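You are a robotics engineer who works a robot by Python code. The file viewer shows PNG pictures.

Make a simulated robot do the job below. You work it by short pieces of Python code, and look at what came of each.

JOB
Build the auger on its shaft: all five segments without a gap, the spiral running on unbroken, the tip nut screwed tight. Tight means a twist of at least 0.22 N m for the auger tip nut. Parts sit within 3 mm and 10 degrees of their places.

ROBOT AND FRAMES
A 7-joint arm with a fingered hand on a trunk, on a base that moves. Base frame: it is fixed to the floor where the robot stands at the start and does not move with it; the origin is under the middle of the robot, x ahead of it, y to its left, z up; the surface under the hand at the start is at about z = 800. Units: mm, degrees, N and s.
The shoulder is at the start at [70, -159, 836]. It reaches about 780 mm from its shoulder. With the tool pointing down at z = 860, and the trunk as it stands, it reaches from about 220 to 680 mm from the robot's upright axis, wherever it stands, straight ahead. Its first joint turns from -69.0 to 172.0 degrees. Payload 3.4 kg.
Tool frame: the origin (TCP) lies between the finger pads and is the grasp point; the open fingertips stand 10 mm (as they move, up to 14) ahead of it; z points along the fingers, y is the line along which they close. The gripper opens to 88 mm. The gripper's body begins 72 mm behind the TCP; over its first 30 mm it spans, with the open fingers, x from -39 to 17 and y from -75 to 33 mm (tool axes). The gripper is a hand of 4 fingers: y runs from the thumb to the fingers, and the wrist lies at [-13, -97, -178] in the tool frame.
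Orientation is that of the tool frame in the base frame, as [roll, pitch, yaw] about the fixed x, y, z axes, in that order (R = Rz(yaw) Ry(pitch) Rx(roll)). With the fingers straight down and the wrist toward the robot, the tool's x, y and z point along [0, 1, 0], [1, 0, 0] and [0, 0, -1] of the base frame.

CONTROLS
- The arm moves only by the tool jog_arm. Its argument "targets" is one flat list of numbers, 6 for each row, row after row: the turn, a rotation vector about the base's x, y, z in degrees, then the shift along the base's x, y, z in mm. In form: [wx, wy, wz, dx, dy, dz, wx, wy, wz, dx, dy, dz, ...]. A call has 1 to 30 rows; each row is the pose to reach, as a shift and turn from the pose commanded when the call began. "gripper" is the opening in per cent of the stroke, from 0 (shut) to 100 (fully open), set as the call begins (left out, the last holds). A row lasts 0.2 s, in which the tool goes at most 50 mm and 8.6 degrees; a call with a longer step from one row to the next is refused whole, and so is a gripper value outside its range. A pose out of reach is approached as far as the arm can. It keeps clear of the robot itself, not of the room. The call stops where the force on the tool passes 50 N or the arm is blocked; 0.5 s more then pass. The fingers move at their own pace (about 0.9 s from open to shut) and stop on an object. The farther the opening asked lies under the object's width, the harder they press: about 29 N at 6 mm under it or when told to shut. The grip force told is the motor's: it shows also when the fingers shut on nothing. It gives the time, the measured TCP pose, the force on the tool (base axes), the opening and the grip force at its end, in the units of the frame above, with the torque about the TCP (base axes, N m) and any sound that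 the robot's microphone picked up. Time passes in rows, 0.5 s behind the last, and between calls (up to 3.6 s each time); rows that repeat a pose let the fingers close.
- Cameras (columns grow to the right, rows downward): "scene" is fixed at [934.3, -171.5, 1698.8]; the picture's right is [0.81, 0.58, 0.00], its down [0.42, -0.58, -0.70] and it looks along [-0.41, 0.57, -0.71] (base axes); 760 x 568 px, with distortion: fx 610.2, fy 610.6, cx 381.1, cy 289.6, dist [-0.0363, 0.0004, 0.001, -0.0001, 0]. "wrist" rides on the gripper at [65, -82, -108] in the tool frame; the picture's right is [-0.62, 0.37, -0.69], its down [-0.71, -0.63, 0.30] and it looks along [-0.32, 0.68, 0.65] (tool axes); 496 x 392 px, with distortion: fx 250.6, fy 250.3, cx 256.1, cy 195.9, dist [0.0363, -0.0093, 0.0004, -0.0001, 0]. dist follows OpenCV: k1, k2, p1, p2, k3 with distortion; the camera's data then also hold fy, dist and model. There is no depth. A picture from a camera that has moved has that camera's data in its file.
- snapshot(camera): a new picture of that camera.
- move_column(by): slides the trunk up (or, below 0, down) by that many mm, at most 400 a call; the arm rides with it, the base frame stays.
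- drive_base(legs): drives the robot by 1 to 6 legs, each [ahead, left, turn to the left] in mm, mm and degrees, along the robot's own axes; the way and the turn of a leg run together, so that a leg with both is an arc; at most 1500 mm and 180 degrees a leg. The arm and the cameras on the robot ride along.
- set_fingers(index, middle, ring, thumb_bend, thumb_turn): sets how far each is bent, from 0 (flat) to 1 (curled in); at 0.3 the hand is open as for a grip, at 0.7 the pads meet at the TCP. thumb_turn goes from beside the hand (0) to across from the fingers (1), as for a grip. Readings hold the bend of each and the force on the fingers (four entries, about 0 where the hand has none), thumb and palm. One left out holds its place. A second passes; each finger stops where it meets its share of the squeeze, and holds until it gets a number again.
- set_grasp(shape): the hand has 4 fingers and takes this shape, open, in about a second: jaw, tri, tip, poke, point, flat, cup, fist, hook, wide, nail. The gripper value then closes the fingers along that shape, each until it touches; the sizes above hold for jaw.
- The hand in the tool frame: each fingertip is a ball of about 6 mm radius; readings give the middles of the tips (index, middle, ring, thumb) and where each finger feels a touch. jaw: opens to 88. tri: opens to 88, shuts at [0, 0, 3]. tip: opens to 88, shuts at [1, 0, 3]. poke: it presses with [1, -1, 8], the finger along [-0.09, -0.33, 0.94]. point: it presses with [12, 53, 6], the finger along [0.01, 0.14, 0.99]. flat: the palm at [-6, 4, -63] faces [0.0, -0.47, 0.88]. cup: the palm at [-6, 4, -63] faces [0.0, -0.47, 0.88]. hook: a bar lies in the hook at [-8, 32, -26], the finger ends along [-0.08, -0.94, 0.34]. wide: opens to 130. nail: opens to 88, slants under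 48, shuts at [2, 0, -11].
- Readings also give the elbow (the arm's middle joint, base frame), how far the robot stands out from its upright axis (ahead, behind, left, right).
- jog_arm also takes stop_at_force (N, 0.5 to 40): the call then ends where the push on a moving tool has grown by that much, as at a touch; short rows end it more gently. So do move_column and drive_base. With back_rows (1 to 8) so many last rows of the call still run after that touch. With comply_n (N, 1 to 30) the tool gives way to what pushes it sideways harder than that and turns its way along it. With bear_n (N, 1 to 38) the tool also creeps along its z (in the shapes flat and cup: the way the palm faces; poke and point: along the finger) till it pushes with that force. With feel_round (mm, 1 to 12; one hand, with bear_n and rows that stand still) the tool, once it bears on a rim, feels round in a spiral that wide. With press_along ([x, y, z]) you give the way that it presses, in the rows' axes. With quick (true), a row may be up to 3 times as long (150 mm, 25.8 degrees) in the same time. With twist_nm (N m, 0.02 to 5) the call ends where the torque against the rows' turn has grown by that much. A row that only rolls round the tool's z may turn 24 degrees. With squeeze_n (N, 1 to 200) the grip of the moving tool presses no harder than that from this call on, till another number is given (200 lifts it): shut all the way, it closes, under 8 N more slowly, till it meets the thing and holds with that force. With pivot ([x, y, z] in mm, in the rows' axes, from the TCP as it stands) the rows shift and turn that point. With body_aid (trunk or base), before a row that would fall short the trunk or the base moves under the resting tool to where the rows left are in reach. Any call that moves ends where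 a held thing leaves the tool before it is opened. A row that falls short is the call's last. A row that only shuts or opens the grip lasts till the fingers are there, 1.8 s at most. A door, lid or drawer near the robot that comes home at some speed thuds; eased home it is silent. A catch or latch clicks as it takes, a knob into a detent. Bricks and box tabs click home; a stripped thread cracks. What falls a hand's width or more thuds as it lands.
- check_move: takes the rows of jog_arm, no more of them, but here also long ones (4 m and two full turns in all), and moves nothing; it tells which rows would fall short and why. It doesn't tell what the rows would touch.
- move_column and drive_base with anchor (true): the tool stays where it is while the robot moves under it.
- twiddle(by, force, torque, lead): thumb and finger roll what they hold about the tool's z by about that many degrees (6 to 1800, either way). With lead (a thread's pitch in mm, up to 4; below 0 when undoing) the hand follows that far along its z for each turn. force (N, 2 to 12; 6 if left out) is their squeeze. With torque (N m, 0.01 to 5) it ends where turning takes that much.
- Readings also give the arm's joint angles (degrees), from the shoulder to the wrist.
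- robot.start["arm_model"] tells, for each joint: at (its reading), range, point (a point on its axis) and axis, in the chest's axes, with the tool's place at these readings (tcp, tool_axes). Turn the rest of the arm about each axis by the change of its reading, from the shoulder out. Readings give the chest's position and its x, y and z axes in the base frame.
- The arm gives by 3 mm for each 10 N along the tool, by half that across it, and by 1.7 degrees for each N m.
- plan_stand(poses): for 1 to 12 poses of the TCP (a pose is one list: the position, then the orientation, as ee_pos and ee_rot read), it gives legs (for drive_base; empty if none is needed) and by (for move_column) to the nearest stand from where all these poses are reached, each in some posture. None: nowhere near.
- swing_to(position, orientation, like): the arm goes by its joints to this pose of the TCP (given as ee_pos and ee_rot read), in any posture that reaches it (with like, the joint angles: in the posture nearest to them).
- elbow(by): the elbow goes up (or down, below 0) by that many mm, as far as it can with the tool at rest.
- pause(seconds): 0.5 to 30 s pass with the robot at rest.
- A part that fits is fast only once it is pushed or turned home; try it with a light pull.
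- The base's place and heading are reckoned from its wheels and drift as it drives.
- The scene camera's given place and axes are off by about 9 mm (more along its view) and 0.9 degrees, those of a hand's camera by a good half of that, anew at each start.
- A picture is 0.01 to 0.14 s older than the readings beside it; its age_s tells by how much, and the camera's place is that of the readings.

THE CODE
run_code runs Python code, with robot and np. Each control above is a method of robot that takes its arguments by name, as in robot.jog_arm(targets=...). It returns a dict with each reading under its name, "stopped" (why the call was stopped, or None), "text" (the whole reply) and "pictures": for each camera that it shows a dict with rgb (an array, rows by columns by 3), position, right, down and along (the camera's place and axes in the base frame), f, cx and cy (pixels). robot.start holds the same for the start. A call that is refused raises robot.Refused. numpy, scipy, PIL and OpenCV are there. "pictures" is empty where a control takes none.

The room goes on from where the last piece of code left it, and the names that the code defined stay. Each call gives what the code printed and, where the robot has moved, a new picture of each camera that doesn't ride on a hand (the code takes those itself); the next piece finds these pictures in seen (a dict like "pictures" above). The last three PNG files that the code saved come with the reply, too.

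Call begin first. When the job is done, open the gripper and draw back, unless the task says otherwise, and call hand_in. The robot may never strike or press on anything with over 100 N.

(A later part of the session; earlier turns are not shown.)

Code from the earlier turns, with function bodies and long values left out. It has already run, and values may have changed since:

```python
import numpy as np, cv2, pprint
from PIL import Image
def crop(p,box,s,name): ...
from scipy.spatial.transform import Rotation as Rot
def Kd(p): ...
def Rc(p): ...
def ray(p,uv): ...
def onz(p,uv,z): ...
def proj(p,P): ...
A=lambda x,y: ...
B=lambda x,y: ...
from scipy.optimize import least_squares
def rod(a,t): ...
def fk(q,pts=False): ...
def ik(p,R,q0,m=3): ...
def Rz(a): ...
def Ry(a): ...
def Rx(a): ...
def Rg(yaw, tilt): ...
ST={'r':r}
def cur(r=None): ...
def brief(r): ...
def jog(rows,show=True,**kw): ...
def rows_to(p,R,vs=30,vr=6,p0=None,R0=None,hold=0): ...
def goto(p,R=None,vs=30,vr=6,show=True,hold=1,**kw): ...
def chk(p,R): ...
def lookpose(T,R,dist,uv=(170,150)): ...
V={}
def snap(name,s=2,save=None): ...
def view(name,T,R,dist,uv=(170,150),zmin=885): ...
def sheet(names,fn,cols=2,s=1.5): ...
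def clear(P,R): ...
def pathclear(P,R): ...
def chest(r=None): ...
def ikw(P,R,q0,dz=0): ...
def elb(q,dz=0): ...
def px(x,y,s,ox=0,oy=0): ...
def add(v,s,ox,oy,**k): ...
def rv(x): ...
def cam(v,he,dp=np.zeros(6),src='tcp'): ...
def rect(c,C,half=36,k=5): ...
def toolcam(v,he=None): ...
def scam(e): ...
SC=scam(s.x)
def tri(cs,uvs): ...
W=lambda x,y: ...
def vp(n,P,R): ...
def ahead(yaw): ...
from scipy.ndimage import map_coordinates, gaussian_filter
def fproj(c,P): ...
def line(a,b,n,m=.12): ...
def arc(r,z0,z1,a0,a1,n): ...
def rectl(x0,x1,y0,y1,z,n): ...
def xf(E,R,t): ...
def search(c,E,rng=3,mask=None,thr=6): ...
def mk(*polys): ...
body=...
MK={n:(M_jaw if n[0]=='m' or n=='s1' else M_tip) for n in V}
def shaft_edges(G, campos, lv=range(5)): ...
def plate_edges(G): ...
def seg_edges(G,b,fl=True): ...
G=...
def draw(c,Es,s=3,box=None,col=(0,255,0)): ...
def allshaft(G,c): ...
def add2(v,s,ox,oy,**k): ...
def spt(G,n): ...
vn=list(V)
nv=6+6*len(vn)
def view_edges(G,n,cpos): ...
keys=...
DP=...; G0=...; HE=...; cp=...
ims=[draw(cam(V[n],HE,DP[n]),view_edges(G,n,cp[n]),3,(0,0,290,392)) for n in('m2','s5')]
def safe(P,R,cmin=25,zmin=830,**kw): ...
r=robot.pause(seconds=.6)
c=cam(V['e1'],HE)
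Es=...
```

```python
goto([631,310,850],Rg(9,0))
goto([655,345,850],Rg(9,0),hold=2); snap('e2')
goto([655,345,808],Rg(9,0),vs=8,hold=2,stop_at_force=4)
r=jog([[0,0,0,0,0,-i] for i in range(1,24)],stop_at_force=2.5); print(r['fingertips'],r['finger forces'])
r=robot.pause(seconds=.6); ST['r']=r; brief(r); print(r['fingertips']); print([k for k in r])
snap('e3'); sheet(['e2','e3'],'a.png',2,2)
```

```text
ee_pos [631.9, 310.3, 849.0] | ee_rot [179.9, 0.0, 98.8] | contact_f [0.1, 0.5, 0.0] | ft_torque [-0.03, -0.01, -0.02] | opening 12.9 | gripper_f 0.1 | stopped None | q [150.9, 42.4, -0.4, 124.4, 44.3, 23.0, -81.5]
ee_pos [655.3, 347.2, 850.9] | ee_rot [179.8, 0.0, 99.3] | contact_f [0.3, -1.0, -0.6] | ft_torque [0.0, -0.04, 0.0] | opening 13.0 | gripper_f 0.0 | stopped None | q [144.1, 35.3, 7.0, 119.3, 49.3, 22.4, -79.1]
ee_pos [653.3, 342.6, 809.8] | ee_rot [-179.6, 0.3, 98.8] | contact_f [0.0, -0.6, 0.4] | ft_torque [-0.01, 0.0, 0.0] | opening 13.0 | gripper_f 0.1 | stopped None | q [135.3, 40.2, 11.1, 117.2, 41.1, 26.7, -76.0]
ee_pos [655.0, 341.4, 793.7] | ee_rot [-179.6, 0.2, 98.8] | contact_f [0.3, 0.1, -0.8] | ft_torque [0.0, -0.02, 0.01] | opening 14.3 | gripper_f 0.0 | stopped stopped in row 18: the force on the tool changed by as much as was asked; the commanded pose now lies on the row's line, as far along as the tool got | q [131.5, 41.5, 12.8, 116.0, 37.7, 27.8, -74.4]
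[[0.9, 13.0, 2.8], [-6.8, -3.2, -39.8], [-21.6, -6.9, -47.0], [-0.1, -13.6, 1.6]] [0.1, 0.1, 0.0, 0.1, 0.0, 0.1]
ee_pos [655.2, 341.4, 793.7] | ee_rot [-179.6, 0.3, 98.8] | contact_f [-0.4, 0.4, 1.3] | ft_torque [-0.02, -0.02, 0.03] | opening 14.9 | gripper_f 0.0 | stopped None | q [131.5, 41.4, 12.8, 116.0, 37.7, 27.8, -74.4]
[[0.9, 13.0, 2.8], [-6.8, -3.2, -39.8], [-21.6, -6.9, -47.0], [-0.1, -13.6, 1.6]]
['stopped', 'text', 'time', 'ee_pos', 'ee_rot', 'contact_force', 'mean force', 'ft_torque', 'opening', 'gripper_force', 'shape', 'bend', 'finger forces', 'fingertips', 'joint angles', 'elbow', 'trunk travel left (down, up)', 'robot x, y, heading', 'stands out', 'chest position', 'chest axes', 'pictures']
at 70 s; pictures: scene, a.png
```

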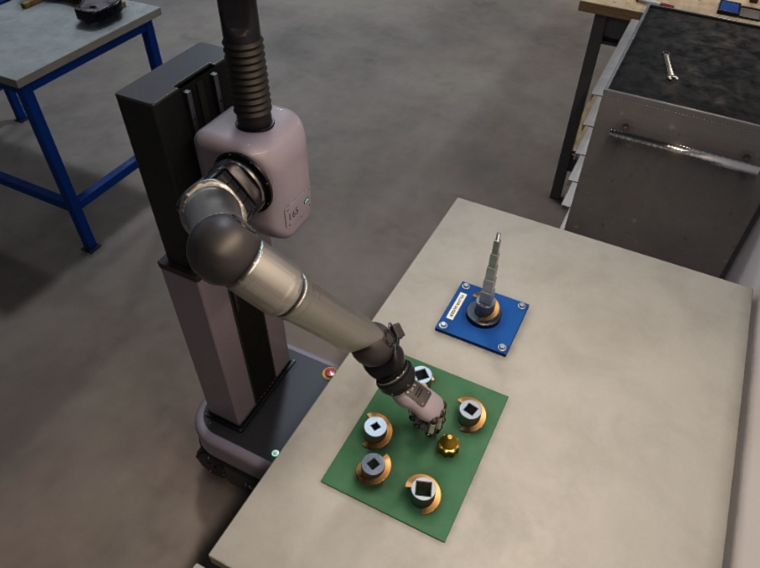

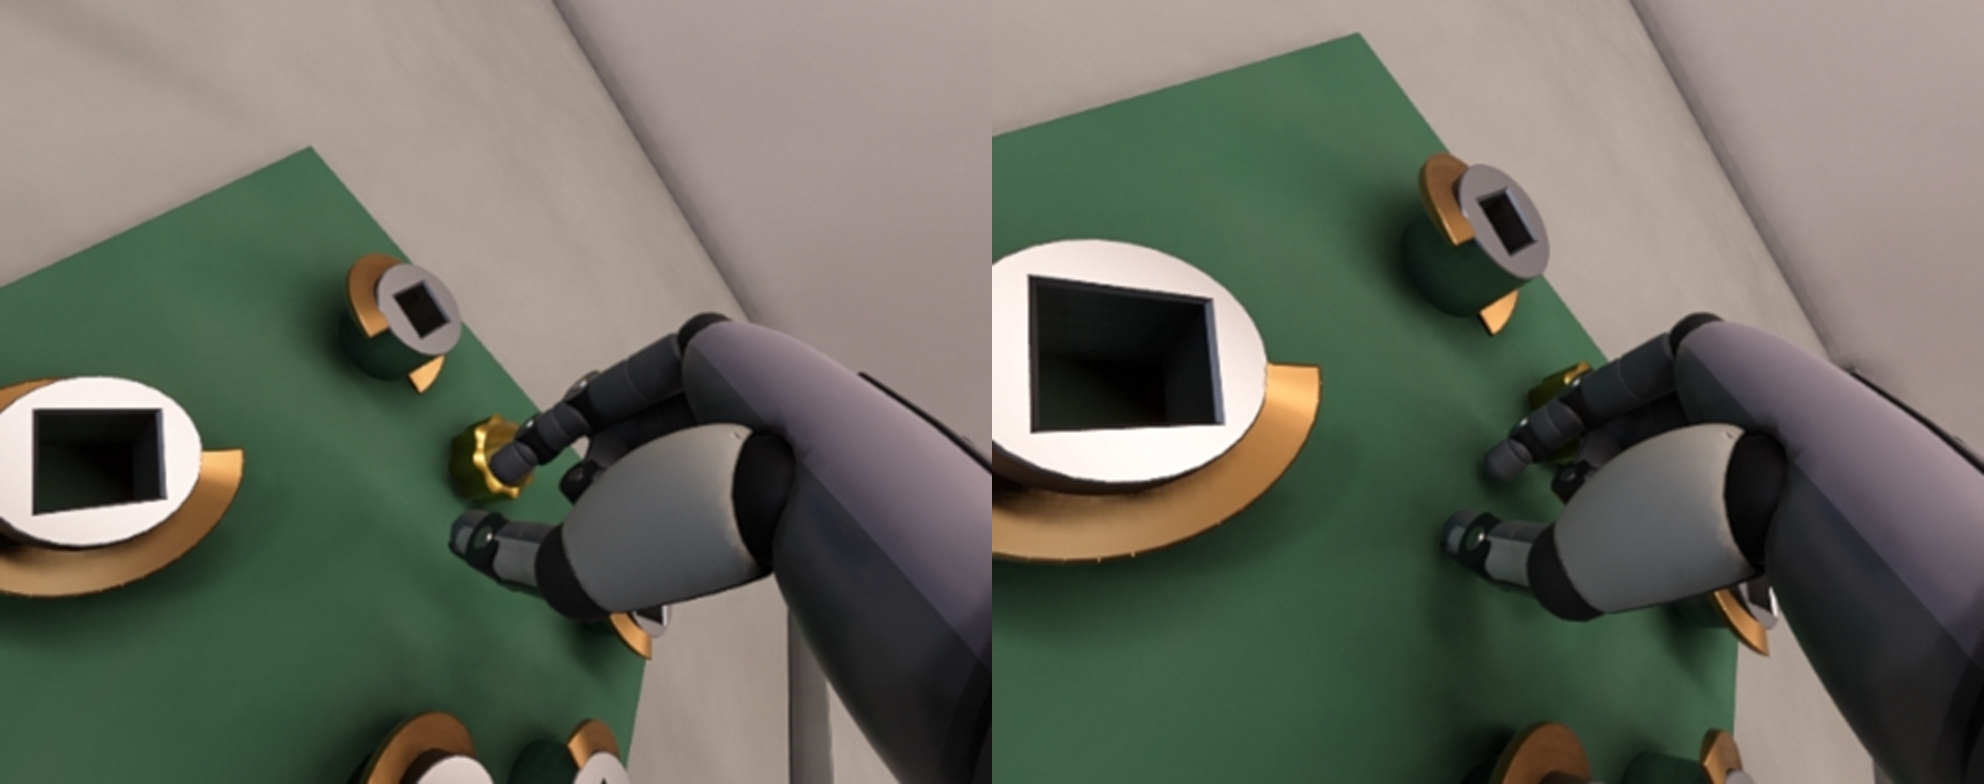

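```python
ST['cp'],ST['cR']=cur()
def resync(r=None,k=1.):
    p,R=cur(r); ST['cp']=ST['cp']+k*(p-ST['cp']); ST['cR']=Rot.from_rotvec(k*Rot.from_matrix(R@ST['cR'].T).as_rotvec()).as_matrix()@ST['cR']
def jog(rows,show=True,k=0.,**kw):
    rows=np.array(rows,float).reshape(-1,6); c0,R0=ST['cp'].copy(),ST['cR'].copy()
    r=robot.jog_arm(targets=[float(x) for x in rows.ravel()],**kw); ST['r']=r
    p,R=cur(r)
    if r['stopped'] or 'short' in r['text']:
        pts=np.vstack([np.zeros(6),rows]); fine=np.vstack([np.linspace(pts[i],pts[i+1],20) for i in range(len(rows))])
        m=np.r_[np.degrees(Rot.from_matrix(R@R0.T).as_rotvec()),p-c0]; x=fine[np.argmin(np.linalg.norm(fine-m,axis=1))]
    else: x=rows[-1]
    ST['cp']=c0+x[3:]; ST['cR']=rv(x[:3])@R0
    if k: resync(r,k)
    if np.linalg.norm(p-ST['cp'])>6: print('!! cmd/meas differ',p-ST['cp']); resync(r)
    if show: brief(r)
    return r
def goto(p,R=None,vs=30,vr=6,show=True,hold=1,k=.3,**kw):
    if R is None: R=ST['cR']
    for it in range(6):
        rows=rows_to(p,R,vs,vr,ST['cp'],ST['cR'],hold=hold); last=len(rows)<=30
        r=jog(rows[:30],show=False,k=k if last else 0,**kw)
        if r['stopped'] or last:
            if show or r['stopped']: brief(r)
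            return r
def rel(d=(0,0,0),w=(0,0,0),**kw): return goto(ST['cp']+d,rv(np.array(w,float))@ST['cR'],k=0,**kw)
def rest(t=.5):
    r=robot.pause(seconds=t); ST['r']=r; return r
def handmask(v):
    t=fproj(toolcam(v),v['tips']); m=mk(body,[(560,505),(575,440),(690,380),(700,440)])
    P=lambda a:tuple(int(round(z)) for z in a)
    k2=np.array([297,190])+(t[0]-[265,218])*.35
    for a,b,th in [(t[0],k2,30),(k2,(345,170),34),(t[3],t[3]*.5+np.array([270,298])*.5+[-5,3],38),(t[3]*.5+np.array([270,298])*.5,(275,298),44)]: cv2.line(m,P(a),P(b),1,th)
    return m
BORE={k:G['b0']-G['db']*i for i,k in enumerate('ABCDE')}
G['H']=32.
def gradimg(rgb):
    f=gaussian_filter(rgb.astype(float),(1,1,0)); return np.gradient(f,axis=1),np.gradient(f,axis=0)
def score(c,E,gx,gy,mask):
    u=fproj(c,E[:,:3]);t=fproj(c,E[:,:3]+.5*E[:,3:])-u;t/=np.linalg.norm(t,axis=1)[:,None]+1e-9
    x=np.clip(np.round(u[:,0]).astype(int),0,c['rgb'].shape[1]-1);y=np.clip(np.round(u[:,1]).astype(int),0,c['rgb'].shape[0]-1)
    g=np.linalg.norm(-gx[y,x]*t[:,1:2]+gy[y,x]*t[:,0:1],axis=1); return (np.minimum(g,35)*(mask[y,x]==0)).sum()
def fitseg(c,k,P,Rs,mask,free='xya',span=6,aspan=8,prior=None):
    """P: top centre, Rs: orientation (x axis -> low end of flight) in the frame of camera c"""
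    E0=seg_edges(G,BORE[k]); gx,gy=gradimg(c['rgb']); P=np.array(P,float)
    if span:
        best=max((score(c,xf(E0,Rs@Rz(a),P+Rs@[dx,dy,0]),gx,gy,mask),dx,dy,a) for dx in np.arange(-span,span+.1,1) for dy in np.arange(-span,span+.1,1) for a in np.arange(-aspan,aspan+.1,4))
        P=P+Rs@[best[1],best[2],0]; Rs=Rs@Rz(best[3])
    idx={'xya':[0,1,5],'xyza':[0,1,2,5],'all':range(6)}[free]; idx=list(idx); x=np.zeros(6)
    pose=lambda x:(Rs@rv(x[3:]),P+Rs@x[:3])
    for rng in(3,2,1.5,1.5):
        u,n,ok=search(c,xf(E0,*pose(x)),rng,mask,8)
        def f(y):
            z=np.zeros(6);z[idx]=y;return np.r_[((fproj(c,xf(E0,*pose(z))[:,:3])-u)*n).sum(1)[ok]/.3,z/[20,20,10,15,15,30]]
        s=least_squares(f,x[idx],loss='soft_l1'); x[idx]=s.x
    R_,P_=pose(x); return P_,R_,(int(ok.sum()),round(float(np.median(abs(s.fun[:-6]))*.3),2))
def ang(R): return np.degrees(np.arctan2(R[1,0],R[0,0]))%360
def cmdcam(v):
    u=dict(v);u['tcp']=ST['cp'].copy();u['R']=ST['cR'].copy();return cam(u,HE)
def lookseg(k,free='xya',save='a.png',**kw):
    v=snap('last');c=cmdcam(v);m=handmask(v)
    P,R,q=fitseg(c,k,[G[k+'x'],G[k+'y'],G['zt']],Rz(G[k+'a']),m,free,**kw)
    print(k,'seen at',P,round(ang(R),1),'tilt',R[:2,2]*57.3,q)
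    if save:
        im=draw(c,xf(seg_edges(G,BORE[k]),R,P),4); cs,_=cv2.findContours(cv2.resize(m,None,fx=4,fy=4),0,1); cv2.drawContours(im,cs,-1,(255,0,0),1)
        Image.fromarray(im[480:1500,500:1600]).save(save)
    return P,R
G['Ex'],G['Ey'],G['Ea']=597,280,246
rel([0,0,75],vs=15)
safe([G['Ax'],G['Ay'],860],Rg(G['Aa']+120,0),gripper=60,hold=2)
print(ST['r']['fingertips'])
P,R=lookseg('A')
```

```text
ee_pos [654.1, 343.4, 868.7] | ee_rot [-179.6, 0.0, 98.9] | contact_f [0.5, -0.4, 0.0] | ft_torque [-0.02, 0.0, 0.01] | opening 14.9 | gripper_f 0.0 | stopped None | q [148.6, 30.2, 2.9, 119.7, 53.8, 17.5, -79.4]
ee_pos [720.2, 235.8, 861.0] | ee_rot [179.8, -0.5, 148.9] | contact_f [0.5, -0.1, -0.5] | ft_torque [-0.02, 0.02, -0.01] | opening 52.4 | gripper_f 0.1 | stopped None | q [129.9, 33.5, -9.3, 73.9, 32.2, -48.9, -103.4]
[[0.4, 31.9, 3.2], [-7.0, -3.0, -39.4], [-21.6, -6.9, -47.0], [0.3, -33.5, 2.7]]
A seen at [724.3 233.6 816. ] 298.5 tilt [0. 0.] (61, 0.29)
at 74 s; pictures: scene, a.png
```

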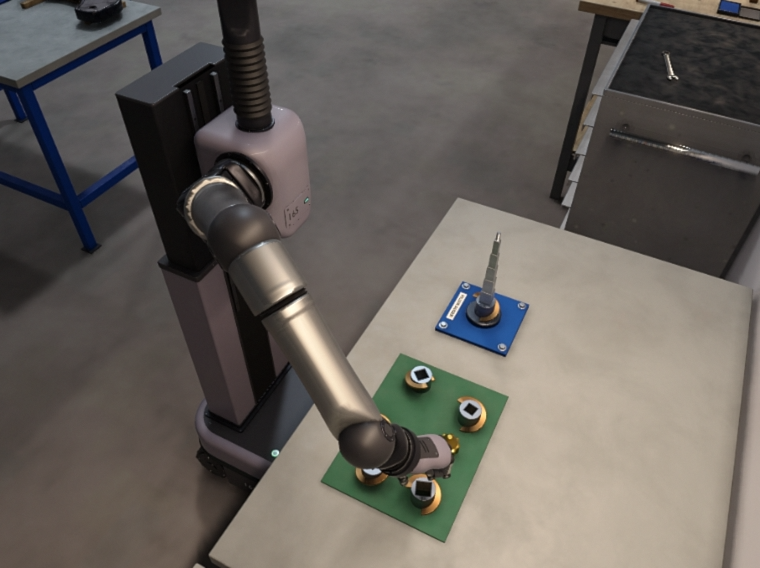

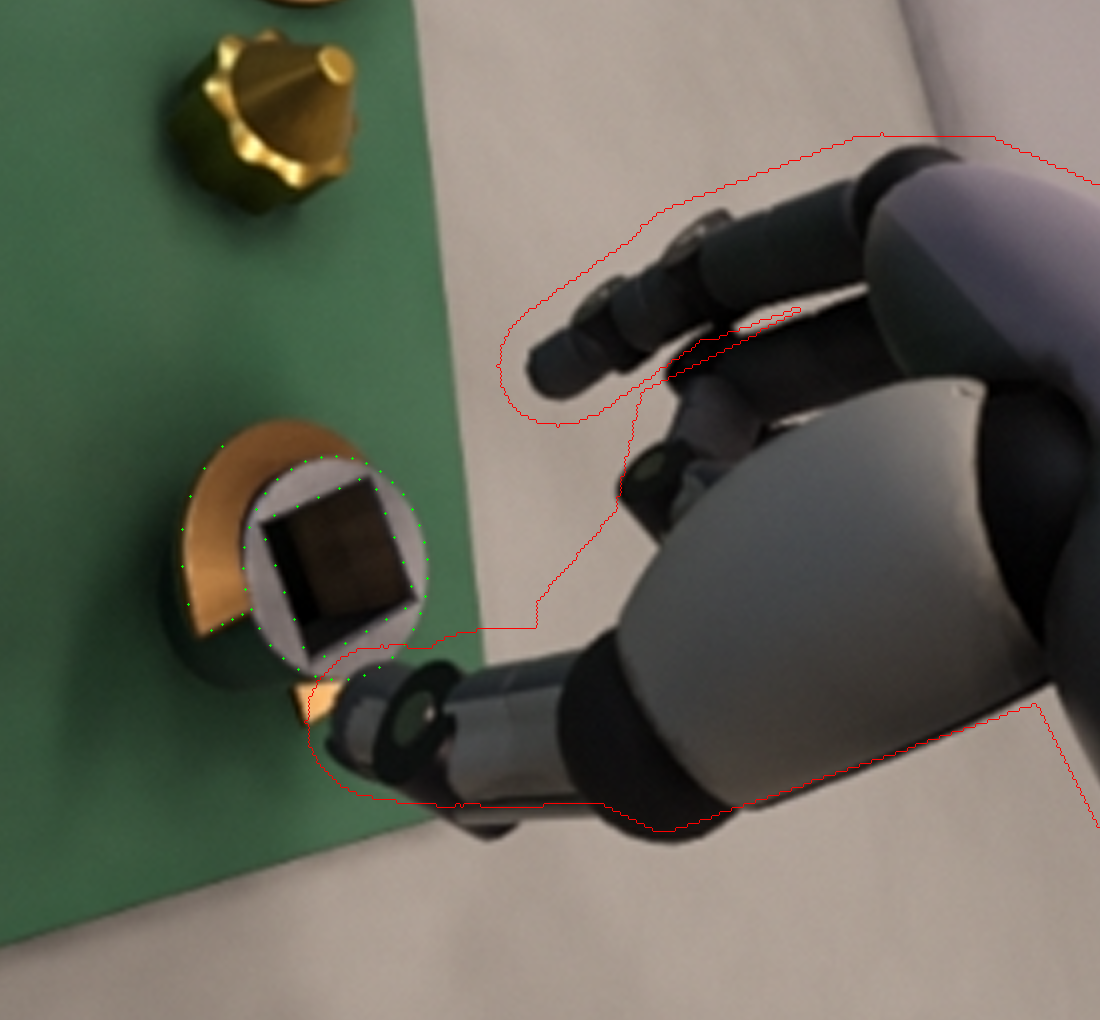

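```python
def grip_pose(P,R,hz=25.5):
    c=np.array([0.3,-0.6,3.]); return np.array([P[0],P[1],G['zt']-G['H']+hz])-R@c
Rq=Rg(ang(R)+120,0); T=grip_pose(P,Rq)
goto(T+[0,0,18],Rq,vs=6,k=0,stop_at_force=3,hold=2)
P,R=lookseg('A',save=None)
T=grip_pose(P,Rq); goto(T,Rq,vs=3,k=0,stop_at_force=3,hold=2)
P,R=lookseg('A'); print(ST['cp'],ST['r']['finger forces'])
lookseg('A','all',None);
```

```text
ee_pos [725.1, 236.6, 831.1] | ee_rot [-179.9, -0.2, 148.8] | contact_f [1.0, 0.0, 0.3] | ft_torque [0.03, 0.0, 0.04] | opening 52.4 | gripper_f 0.0 | stopped None | q [124.1, 34.8, -6.1, 71.1, 32.8, -46.9, -105.3]
A seen at [723.1 233.5 816. ] 298.5 tilt [0. 0.] (58, 0.25)
ee_pos [723.8, 233.8, 813.7] | ee_rot [-179.9, -0.1, 148.8] | contact_f [-0.6, 0.8, 0.0] | ft_torque [0.01, 0.01, 0.01] | opening 52.4 | gripper_f 0.0 | stopped None | q [121.3, 35.9, -4.6, 70.3, 33.1, -45.8, -106.8]
A seen at [723.1 235.1 816. ] 298.7 tilt [0. 0.] (48, 0.44)
[723.7 233.8 812.5] [0.0, 0.0, 0.0, 0.1, 0.1, 0.0]
A seen at [725.1 236.  813.7] 299.5 tilt [-1.5 -0.7] (49, 0.2)
at 78 s; pictures: scene, a.png
```

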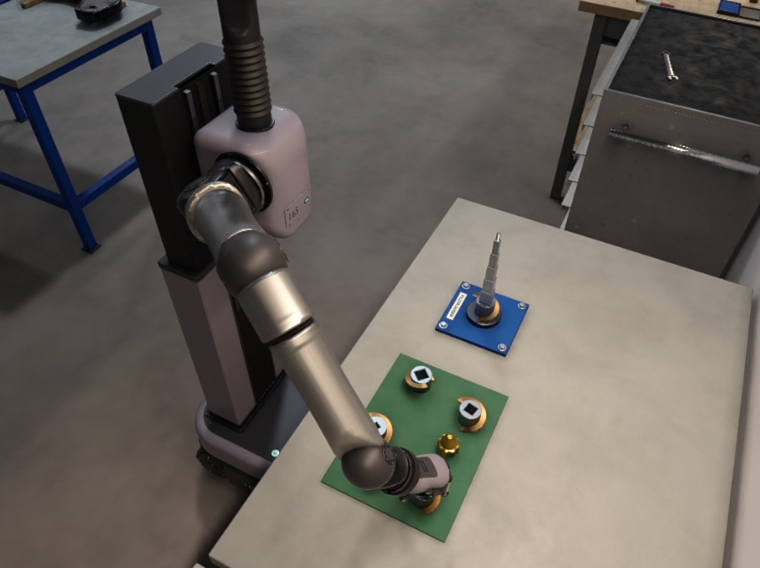

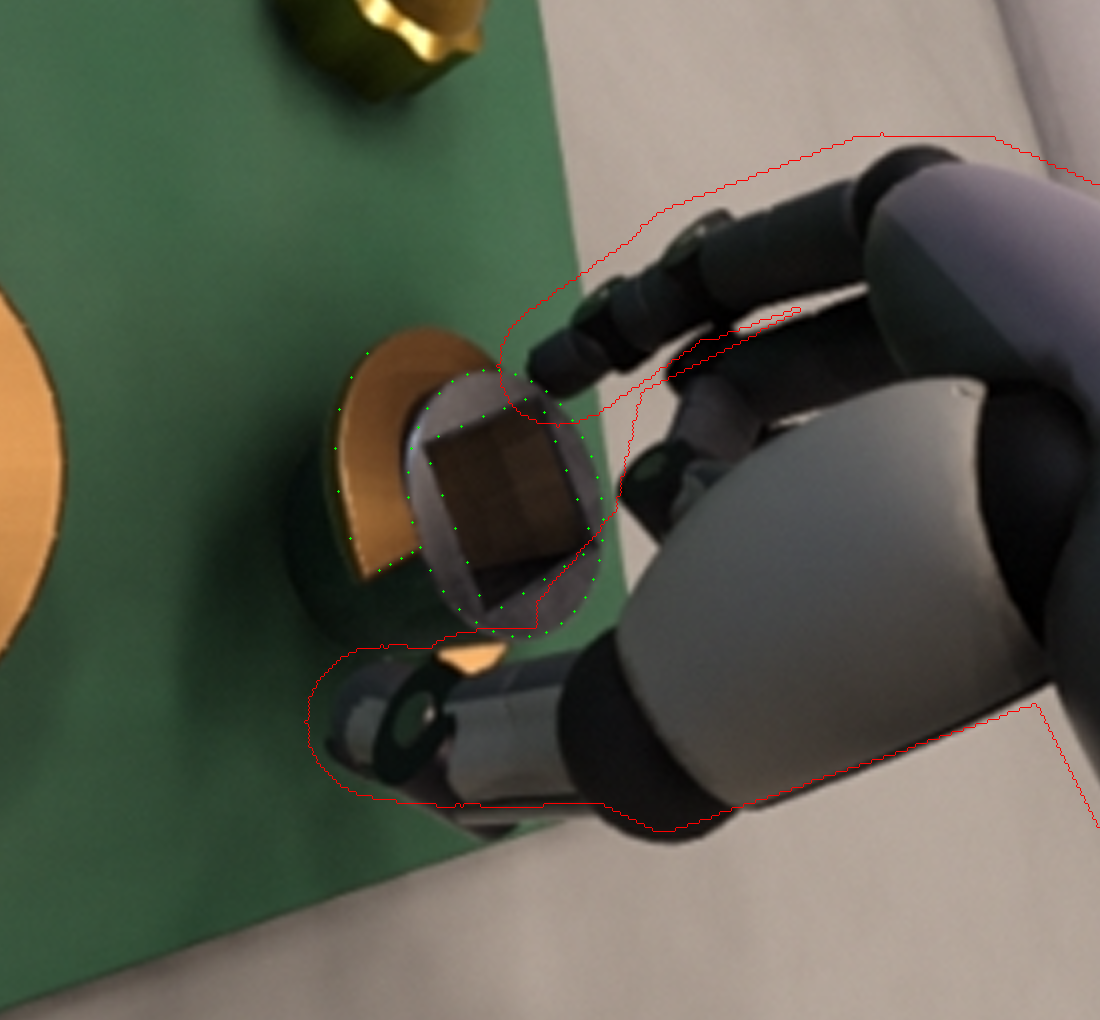

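```python
def inhand(k,Pt,Rt,save='a.png',span=4,free='all',aspan=8):
    v=snap('last');c=toolcam(v);m=handmask(v)
    P,R,q=fitseg(c,k,Pt,Rt,m,free,span=span,aspan=aspan)
    Rw=ST['cR']@R; print(k,'in hand',P,'world top',ST['cp']+ST['cR']@P,'ang',round(ang(Rw),1),'lean',Rw[:2,2]*57.3,q)
    if save:
        im=draw(c,xf(seg_edges(G,BORE[k]),R,P),4); Image.fromarray(im[480:1500,500:1600]).save(save)
    return P,R
def fing(r=None):
    r=r or ST['r']; print('tips',r['fingertips'],'ff',r['finger forces'],[l for l in r['text'].split('\n') if 'touch' in l or 'mean' in l])
rel([.6,1.5,-1],hold=2)
Pt=ST['cR'].T@([724.3,235.5,816]-ST['cp']); Rt=ST['cR'].T@R
r=jog([[0]*6]*5,gripper=0,squeeze_n=14); fing()
Pt,Rt=inhand('A',Pt,Rt,None)
rel([0,0,8],vs=2,hold=3); fing()
Pt,Rt=inhand('A',Pt,Rt)
```

```text
ee_pos [724.8, 235.2, 812.3] | ee_rot [-179.9, -0.2, 148.8] | contact_f [-0.1, 0.0, -0.2] | ft_torque [0.02, 0.02, 0.02] | opening 52.4 | gripper_f 0.1 | stopped None | q [121.2, 35.7, -4.4, 70.3, 33.1, -45.7, -106.7]
ee_pos [724.8, 235.0, 811.9] | ee_rot [-179.8, -0.2, 148.8] | contact_f [0.6, -0.4, -0.2] | ft_torque [-0.03, -0.03, 0.01] | opening 32.0 | gripper_f 14.1 | stopped None | q [121.1, 35.7, -4.4, 70.2, 33.1, -45.7, -106.7]
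tips [[-0.1, 20.4, 2.9], [-6.5, -3.1, -48.2], [-21.4, -5.2, -53.8], [-0.3, -23.7, 1.5]] ff [13.6, 0.0, 0.0, 0.1, 13.6, 0.0] ['mean force: [0.03, -0.09, 0.04]', 'touch: [[-0.9, 18.7, 3.3], -, -, [0.7, -19.8, 1.6]]']
A in hand [-0.8  1.3 -1.5] world top [725.6 236.  813. ] ang 298.1 lean [-1.8  0.4] (35, 0.21)
ee_pos [724.0, 237.3, 819.6] | ee_rot [-179.8, -0.2, 148.8] | contact_f [0.3, 0.0, -1.6] | ft_torque [-0.01, 0.0, 0.02] | opening 32.0 | gripper_f 14.0 | stopped None | q [122.7, 35.4, -5.0, 71.1, 32.7, -45.8, -106.0]
tips [[-0.1, 20.4, 2.9], [-6.1, -2.1, -48.9], [-21.1, -3.5, -55.5], [-0.3, -23.7, 1.5]] ff [13.4, 0.0, 0.0, 0.1, 13.4, 0.0] ['mean force: [0.32, 0.18, -1.81]', 'touch: [[-1.2, 18.4, 2.7], -, -, [0.6, -20.1, 2.0]]']
A in hand [-0.8  1.5 -1. ] world top [725.8 236.2 820.5] ang 298.0 lean [-2.6  0.6] (35, 0.31)
at 82 s; pictures: scene, a.png
```

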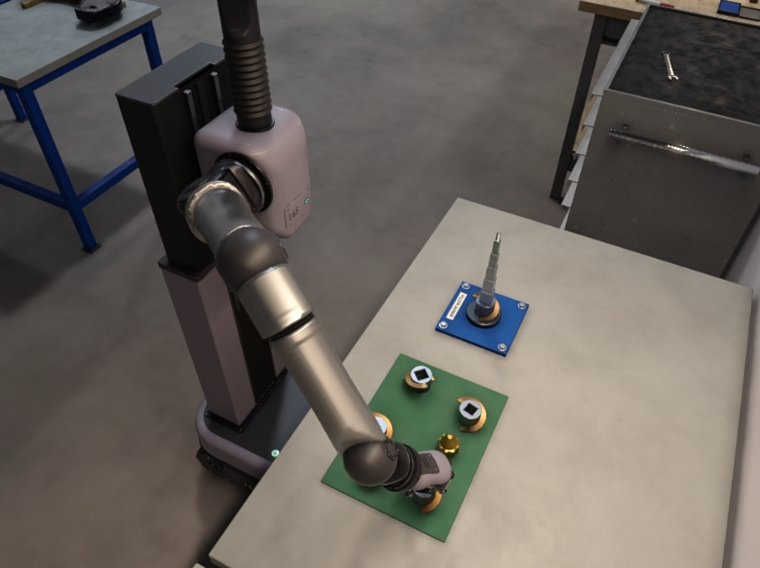

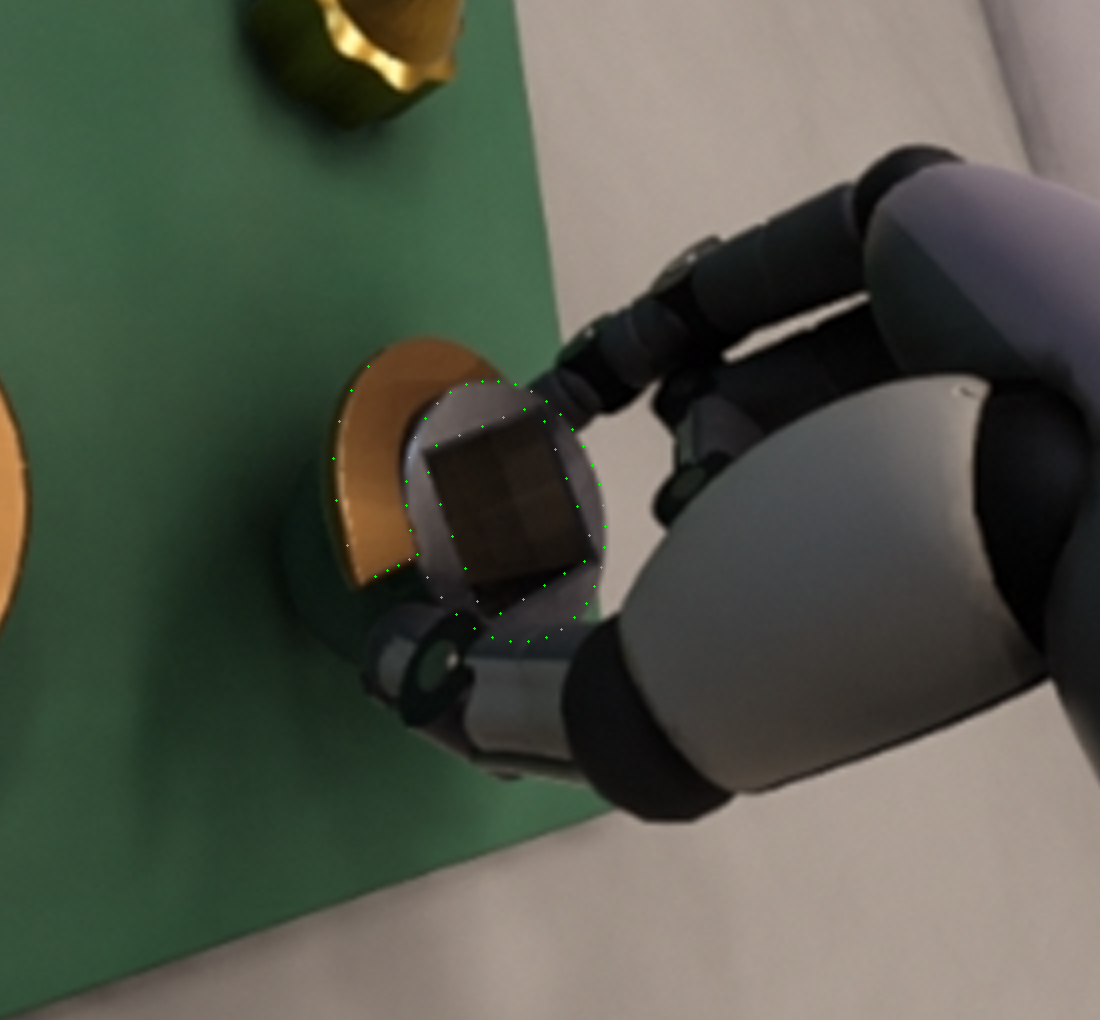

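```python
Rn=Rz(-80)@ST['cR']; print(chk(ST['cp'],Rn))
goto(ST['cp'],Rn,vr=4,k=0,hold=2); fing()
Pt,Rt=inhand('A',Pt,Rt,None,span=0)
r=jog([[0,0,0,0,0,-i*.75] for i in range(1,16)],stop_at_force=2.5); 
r=rest(); fing(); print(ST['cp'])
Pt,Rt=inhand('A',Pt,Rt,span=0)
```

```text
every row is in reach
fingertips at the last pose, as now bent (base frame): [[744.0, 226.0, 817.0], [720.0, 229.0, 869.0], [713.0, 216.0, 875.0], [702.0, 243.0, 818.0]]
ee_pos [725.0, 236.3, 818.3] | ee_rot [-179.7, -0.2, 68.7] | contact_f [0.2, -0.1, -2.8] | ft_torque [0.01, 0.01, -0.02] | opening 32.3 | gripper_f 14.1 | stopped None | q [133.2, 32.4, 1.5, 98.6, 67.2, 24.0, -74.0]
tips [[-0.1, 20.4, 2.9], [-6.1, -2.1, -48.9], [-21.1, -3.5, -55.5], [-1.1, -23.5, 1.4]] ff [13.6, 0.1, 0.0, 0.1, 13.6, 0.0] ['mean force: [-0.26, 0.06, -1.97]', 'touch: [[-1.2, 17.4, 3.3], -, -, [-0.8, -20.3, 2.4]]']
A in hand [-1.8  2.5  0.1] world top [725.9 232.7 819.4] ang 219.6 lean [-1.2  3.9] (34, 0.23)
ee_pos [724.5, 236.1, 812.6] | ee_rot [-179.7, -0.2, 68.8] | contact_f [-1.0, -0.1, -1.9] | ft_torque [-0.02, 0.02, 0.02] | opening 32.3 | gripper_f 13.5 | stopped stopped in row 15: the force on the tool changed by as much as was asked; the commanded pose now lies on the row's line, as far along as the tool got | q [131.7, 32.8, 2.1, 97.9, 65.5, 24.1, -72.5]
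tips [[-0.1, 20.4, 2.9], [-6.1, -2.1, -48.9], [-21.1, -3.5, -55.5], [-1.1, -23.5, 1.4]] ff [13.4, 0.0, 0.0, 0.0, 13.5, 0.0] ['mean force: [0.35, 0.04, -1.7]', 'touch: [[-1.2, 17.9, 2.3], -, -, [-0.8, -20.5, 1.9]]']
[724.3 235.3 812.6]
A in hand [-3.3  4.8  2.8] world top [727.5 230.5 809.8] ang 221.5 lean [-2.2  4.1] (34, 0.22)
at 91 s; pictures: scene, a.png
```

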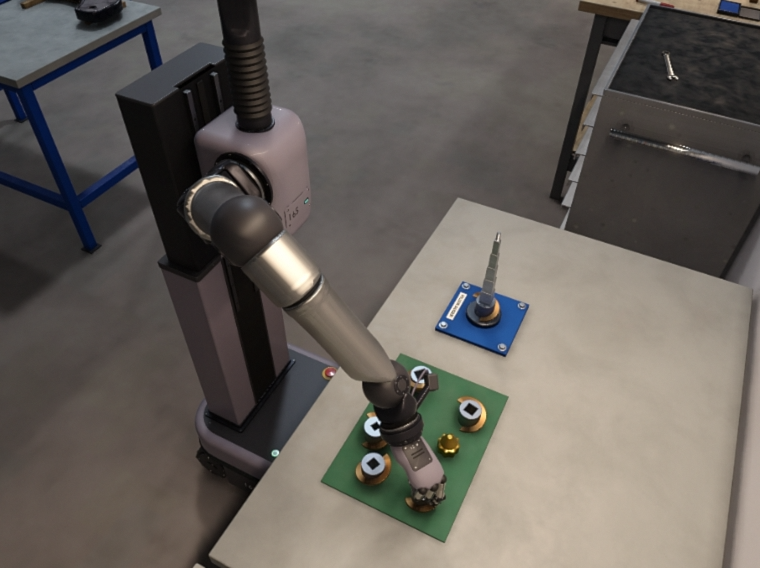

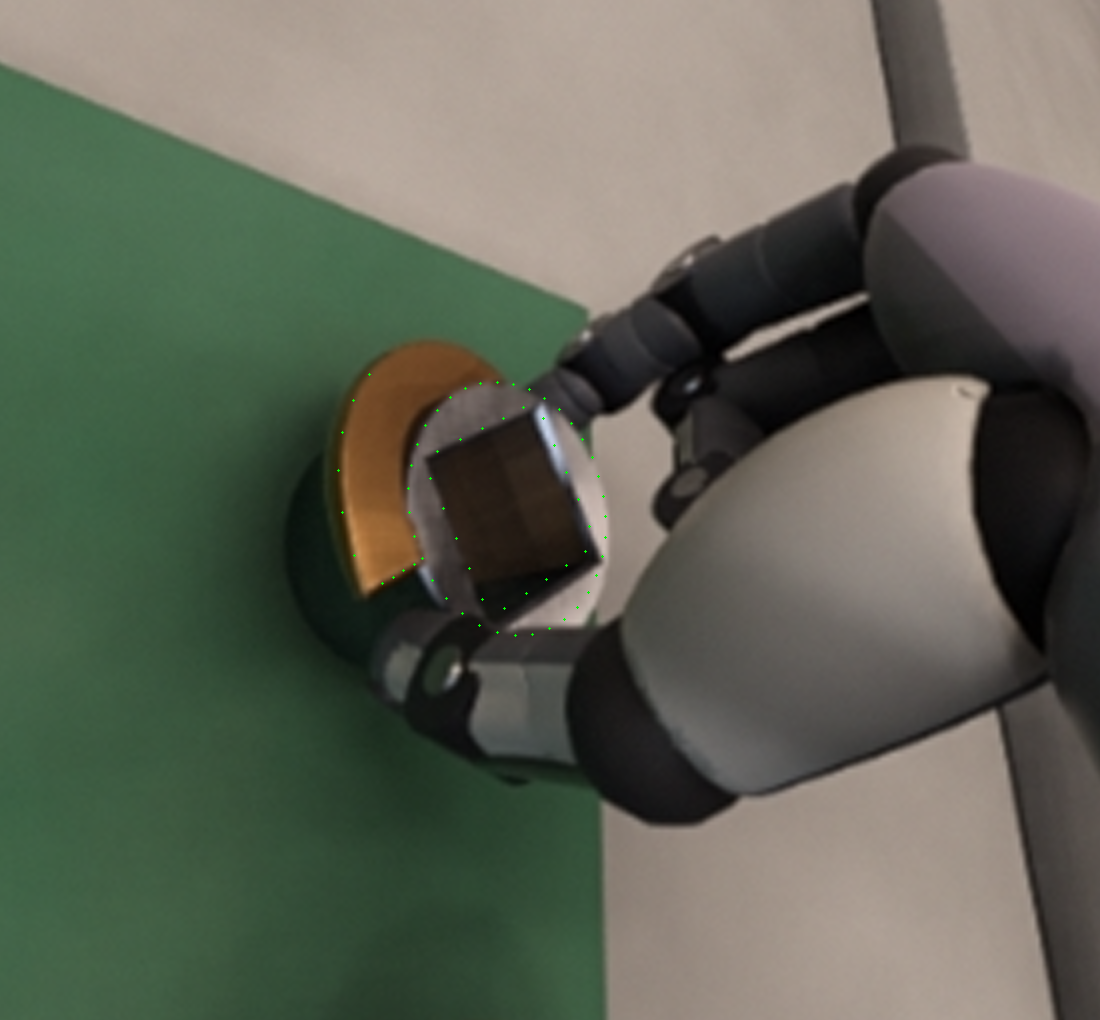

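```python
rel([0,0,-1.2],hold=3); fing()
r=jog([[0]*6]*3,gripper=60)
G['Ax'],G['Ay'],G['Aa']=724,235,219
rel([0,0,30],vs=8,hold=2)
P,R=lookseg('A',save=None); G['Ax'],G['Ay'],G['Aa']=P[0],P[1],ang(R)
TILT=47
Rq=Rg(G['Aa']+120,TILT); T=grip_pose(P,Rq)
safe(T+[0,0,45],Rq,zmin=820,hold=2,vs=10,vr=5)
P,R=lookseg('A'); fing()
```

```text
ee_pos [724.6, 236.0, 812.1] | ee_rot [-179.8, -0.2, 68.8] | contact_f [0.0, -0.2, 2.4] | ft_torque [0.0, 0.02, 0.01] | opening 32.3 | gripper_f 14.1 | stopped None | q [131.5, 32.8, 2.1, 97.8, 65.2, 24.0, -72.4]
tips [[-0.1, 20.4, 2.9], [-6.1, -2.1, -48.9], [-21.1, -3.5, -55.5], [-1.1, -23.5, 1.4]] ff [13.7, 0.0, 0.0, 0.0, 13.6, 0.0] ['mean force: [0.58, 0.06, 0.88]', 'touch: [[-0.9, 17.6, 2.3], -, -, [-0.6, -20.5, 1.3]]']
ee_pos [725.2, 235.7, 809.7] | ee_rot [-179.8, -0.2, 68.8] | contact_f [0.5, -0.4, -0.2] | ft_torque [0.03, 0.02, -0.01] | opening 51.9 | gripper_f 0.1 | stopped None | q [131.3, 32.8, 2.2, 97.7, 65.1, 24.1, -72.2]
ee_pos [724.5, 236.4, 839.9] | ee_rot [-179.8, -0.2, 68.8] | contact_f [0.6, 0.3, 0.8] | ft_torque [0.01, 0.03, -0.03] | opening 51.9 | gripper_f 0.0 | stopped None | q [136.8, 30.5, -0.5, 99.5, 73.4, 22.8, -78.6]
A seen at [724.1 233.7 816. ] 217.4 tilt [0. 0.] (59, 0.33)
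ee_pos [722.5, 231.3, 855.4] | ee_rot [179.8, -47.1, 67.4] | contact_f [-0.7, -0.1, -0.1] | ft_torque [-0.02, -0.01, -0.03] | opening 51.9 | gripper_f 0.0 | stopped None | q [142.8, 75.0, 6.9, 99.2, 47.1, 0.9, -67.9]
A seen at [724.4 235.7 816. ] 218.4 tilt [0. 0.] (27, 0.16)
tips [[0.1, 32.1, 3.2], [-7.1, -2.7, -39.6], [-20.1, -5.8, -47.3], [0.0, -32.9, 2.6]] ff [0.1, 0.1, 0.0, 0.1, 0.0, 0.1] ['mean force: [0.31, 0.14, 0.29]']
at 97 s; pictures: scene, a.png
```

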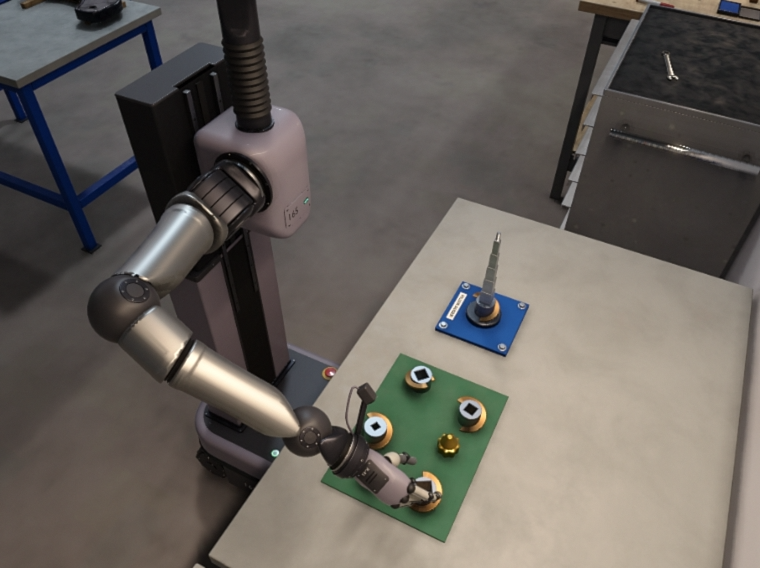

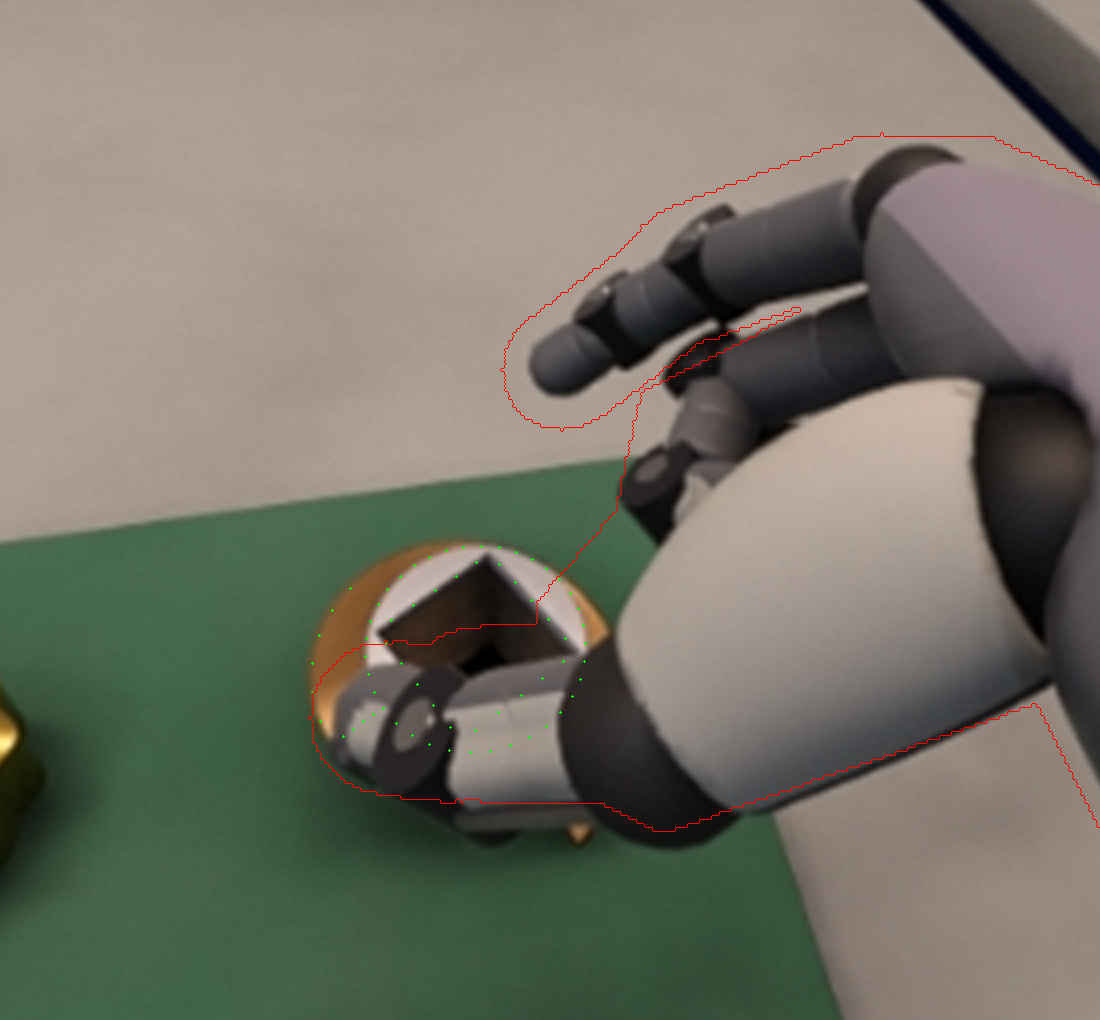

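```python
def handmask(v):
    t=(fproj(toolcam(v),v['tips'])+.5)*4-[500,480]; m=np.zeros((392*4,496*4),np.uint8); o=np.array([500,480])
    F=lambda p:cv2.fillPoly(m,[(np.array(p)+o).astype(np.int32)],1)
    F([(612,630),(652,545),(720,480),(800,420),(860,200),(900,135),(1500,400),(1500,1100),(1240,1100),(1030,700),(680,860),(560,800)])
    dm=t[1]-(fproj(toolcam(v),np.array([[-7.1,-2.7,-39.6]]))[0]+.5)*4+[500,480]
    F([np.array((610,490))+dm*.9,np.array((655,440))+dm*.5,(650,380),(700,320),(860,280),(800,440),(660,560)])
    x,y=t[3]; F([(x-55,y+20),(x-45,y-30),(x-10,y-55),(x+70,y-58),(640,y-62),(640,830),(x+120,y+145),(x-30,y+70)])
    P=lambda a:tuple(int(z) for z in np.array(a)+o)
    cv2.line(m,P(t[0]),P(t[0]+[60,-55]),1,72); cv2.line(m,P(t[0]+[60,-55]),P((880,215)),1,115)
    return (cv2.resize(m*255,(496,392),interpolation=cv2.INTER_AREA)>0).astype(np.uint8)
T=grip_pose([724.2,234.5],Rq)
goto(T+[0,0,18],Rq,vs=6,k=0,stop_at_force=3,hold=2)
P,R=lookseg('A',save=None)
T=grip_pose(P,Rq,25); goto(T,Rq,vs=3,k=0,stop_at_force=3,hold=2)
P,R=lookseg('A'); print(ST['cp'],ST['cp']+Rq@[.3,-.6,3]); fing()
lookseg('A','xyza',None);lookseg('A','all',None);
```

```text
ee_pos [723.2, 232.4, 828.7] | ee_rot [179.7, -47.0, 67.6] | contact_f [-0.2, 0.7, -0.2] | ft_torque [0.04, -0.02, 0.0] | opening 51.9 | gripper_f 0.1 | stopped None | q [124.6, 78.7, 24.6, 96.7, 43.5, 1.7, -68.8]
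A seen at [723.6 236.  816. ] 219.5 tilt [0. 0.] (59, 0.18)
ee_pos [723.2, 234.8, 809.6] | ee_rot [179.7, -46.9, 67.5] | contact_f [0.6, -0.7, 0.7] | ft_torque [0.02, 0.03, -0.03] | opening 51.9 | gripper_f 0.1 | stopped None | q [105.2, 80.3, 43.7, 95.3, 38.1, 2.5, -66.7]
A seen at [724.  234.9 816. ] 219.5 tilt [0. 0.] (62, 0.29)
[723.2 233.6 810.8] [723.6 236.  809. ]
tips [[0.1, 32.1, 3.2], [-7.1, -2.7, -39.6], [-20.1, -5.8, -47.3], [0.0, -32.9, 2.6]] ff [0.0, 0.1, 0.0, 0.0, 0.0, 0.0] ['mean force: [0.04, 0.04, 0.48]']
A seen at [723.5 234.8 816.8] 219.6 tilt [0. 0.] (61, 0.23)
A seen at [724.5 235.  815.2] 219.7 tilt [-1.3 -1.8] (63, 0.3)
at 101 s; pictures: scene, a.png
```

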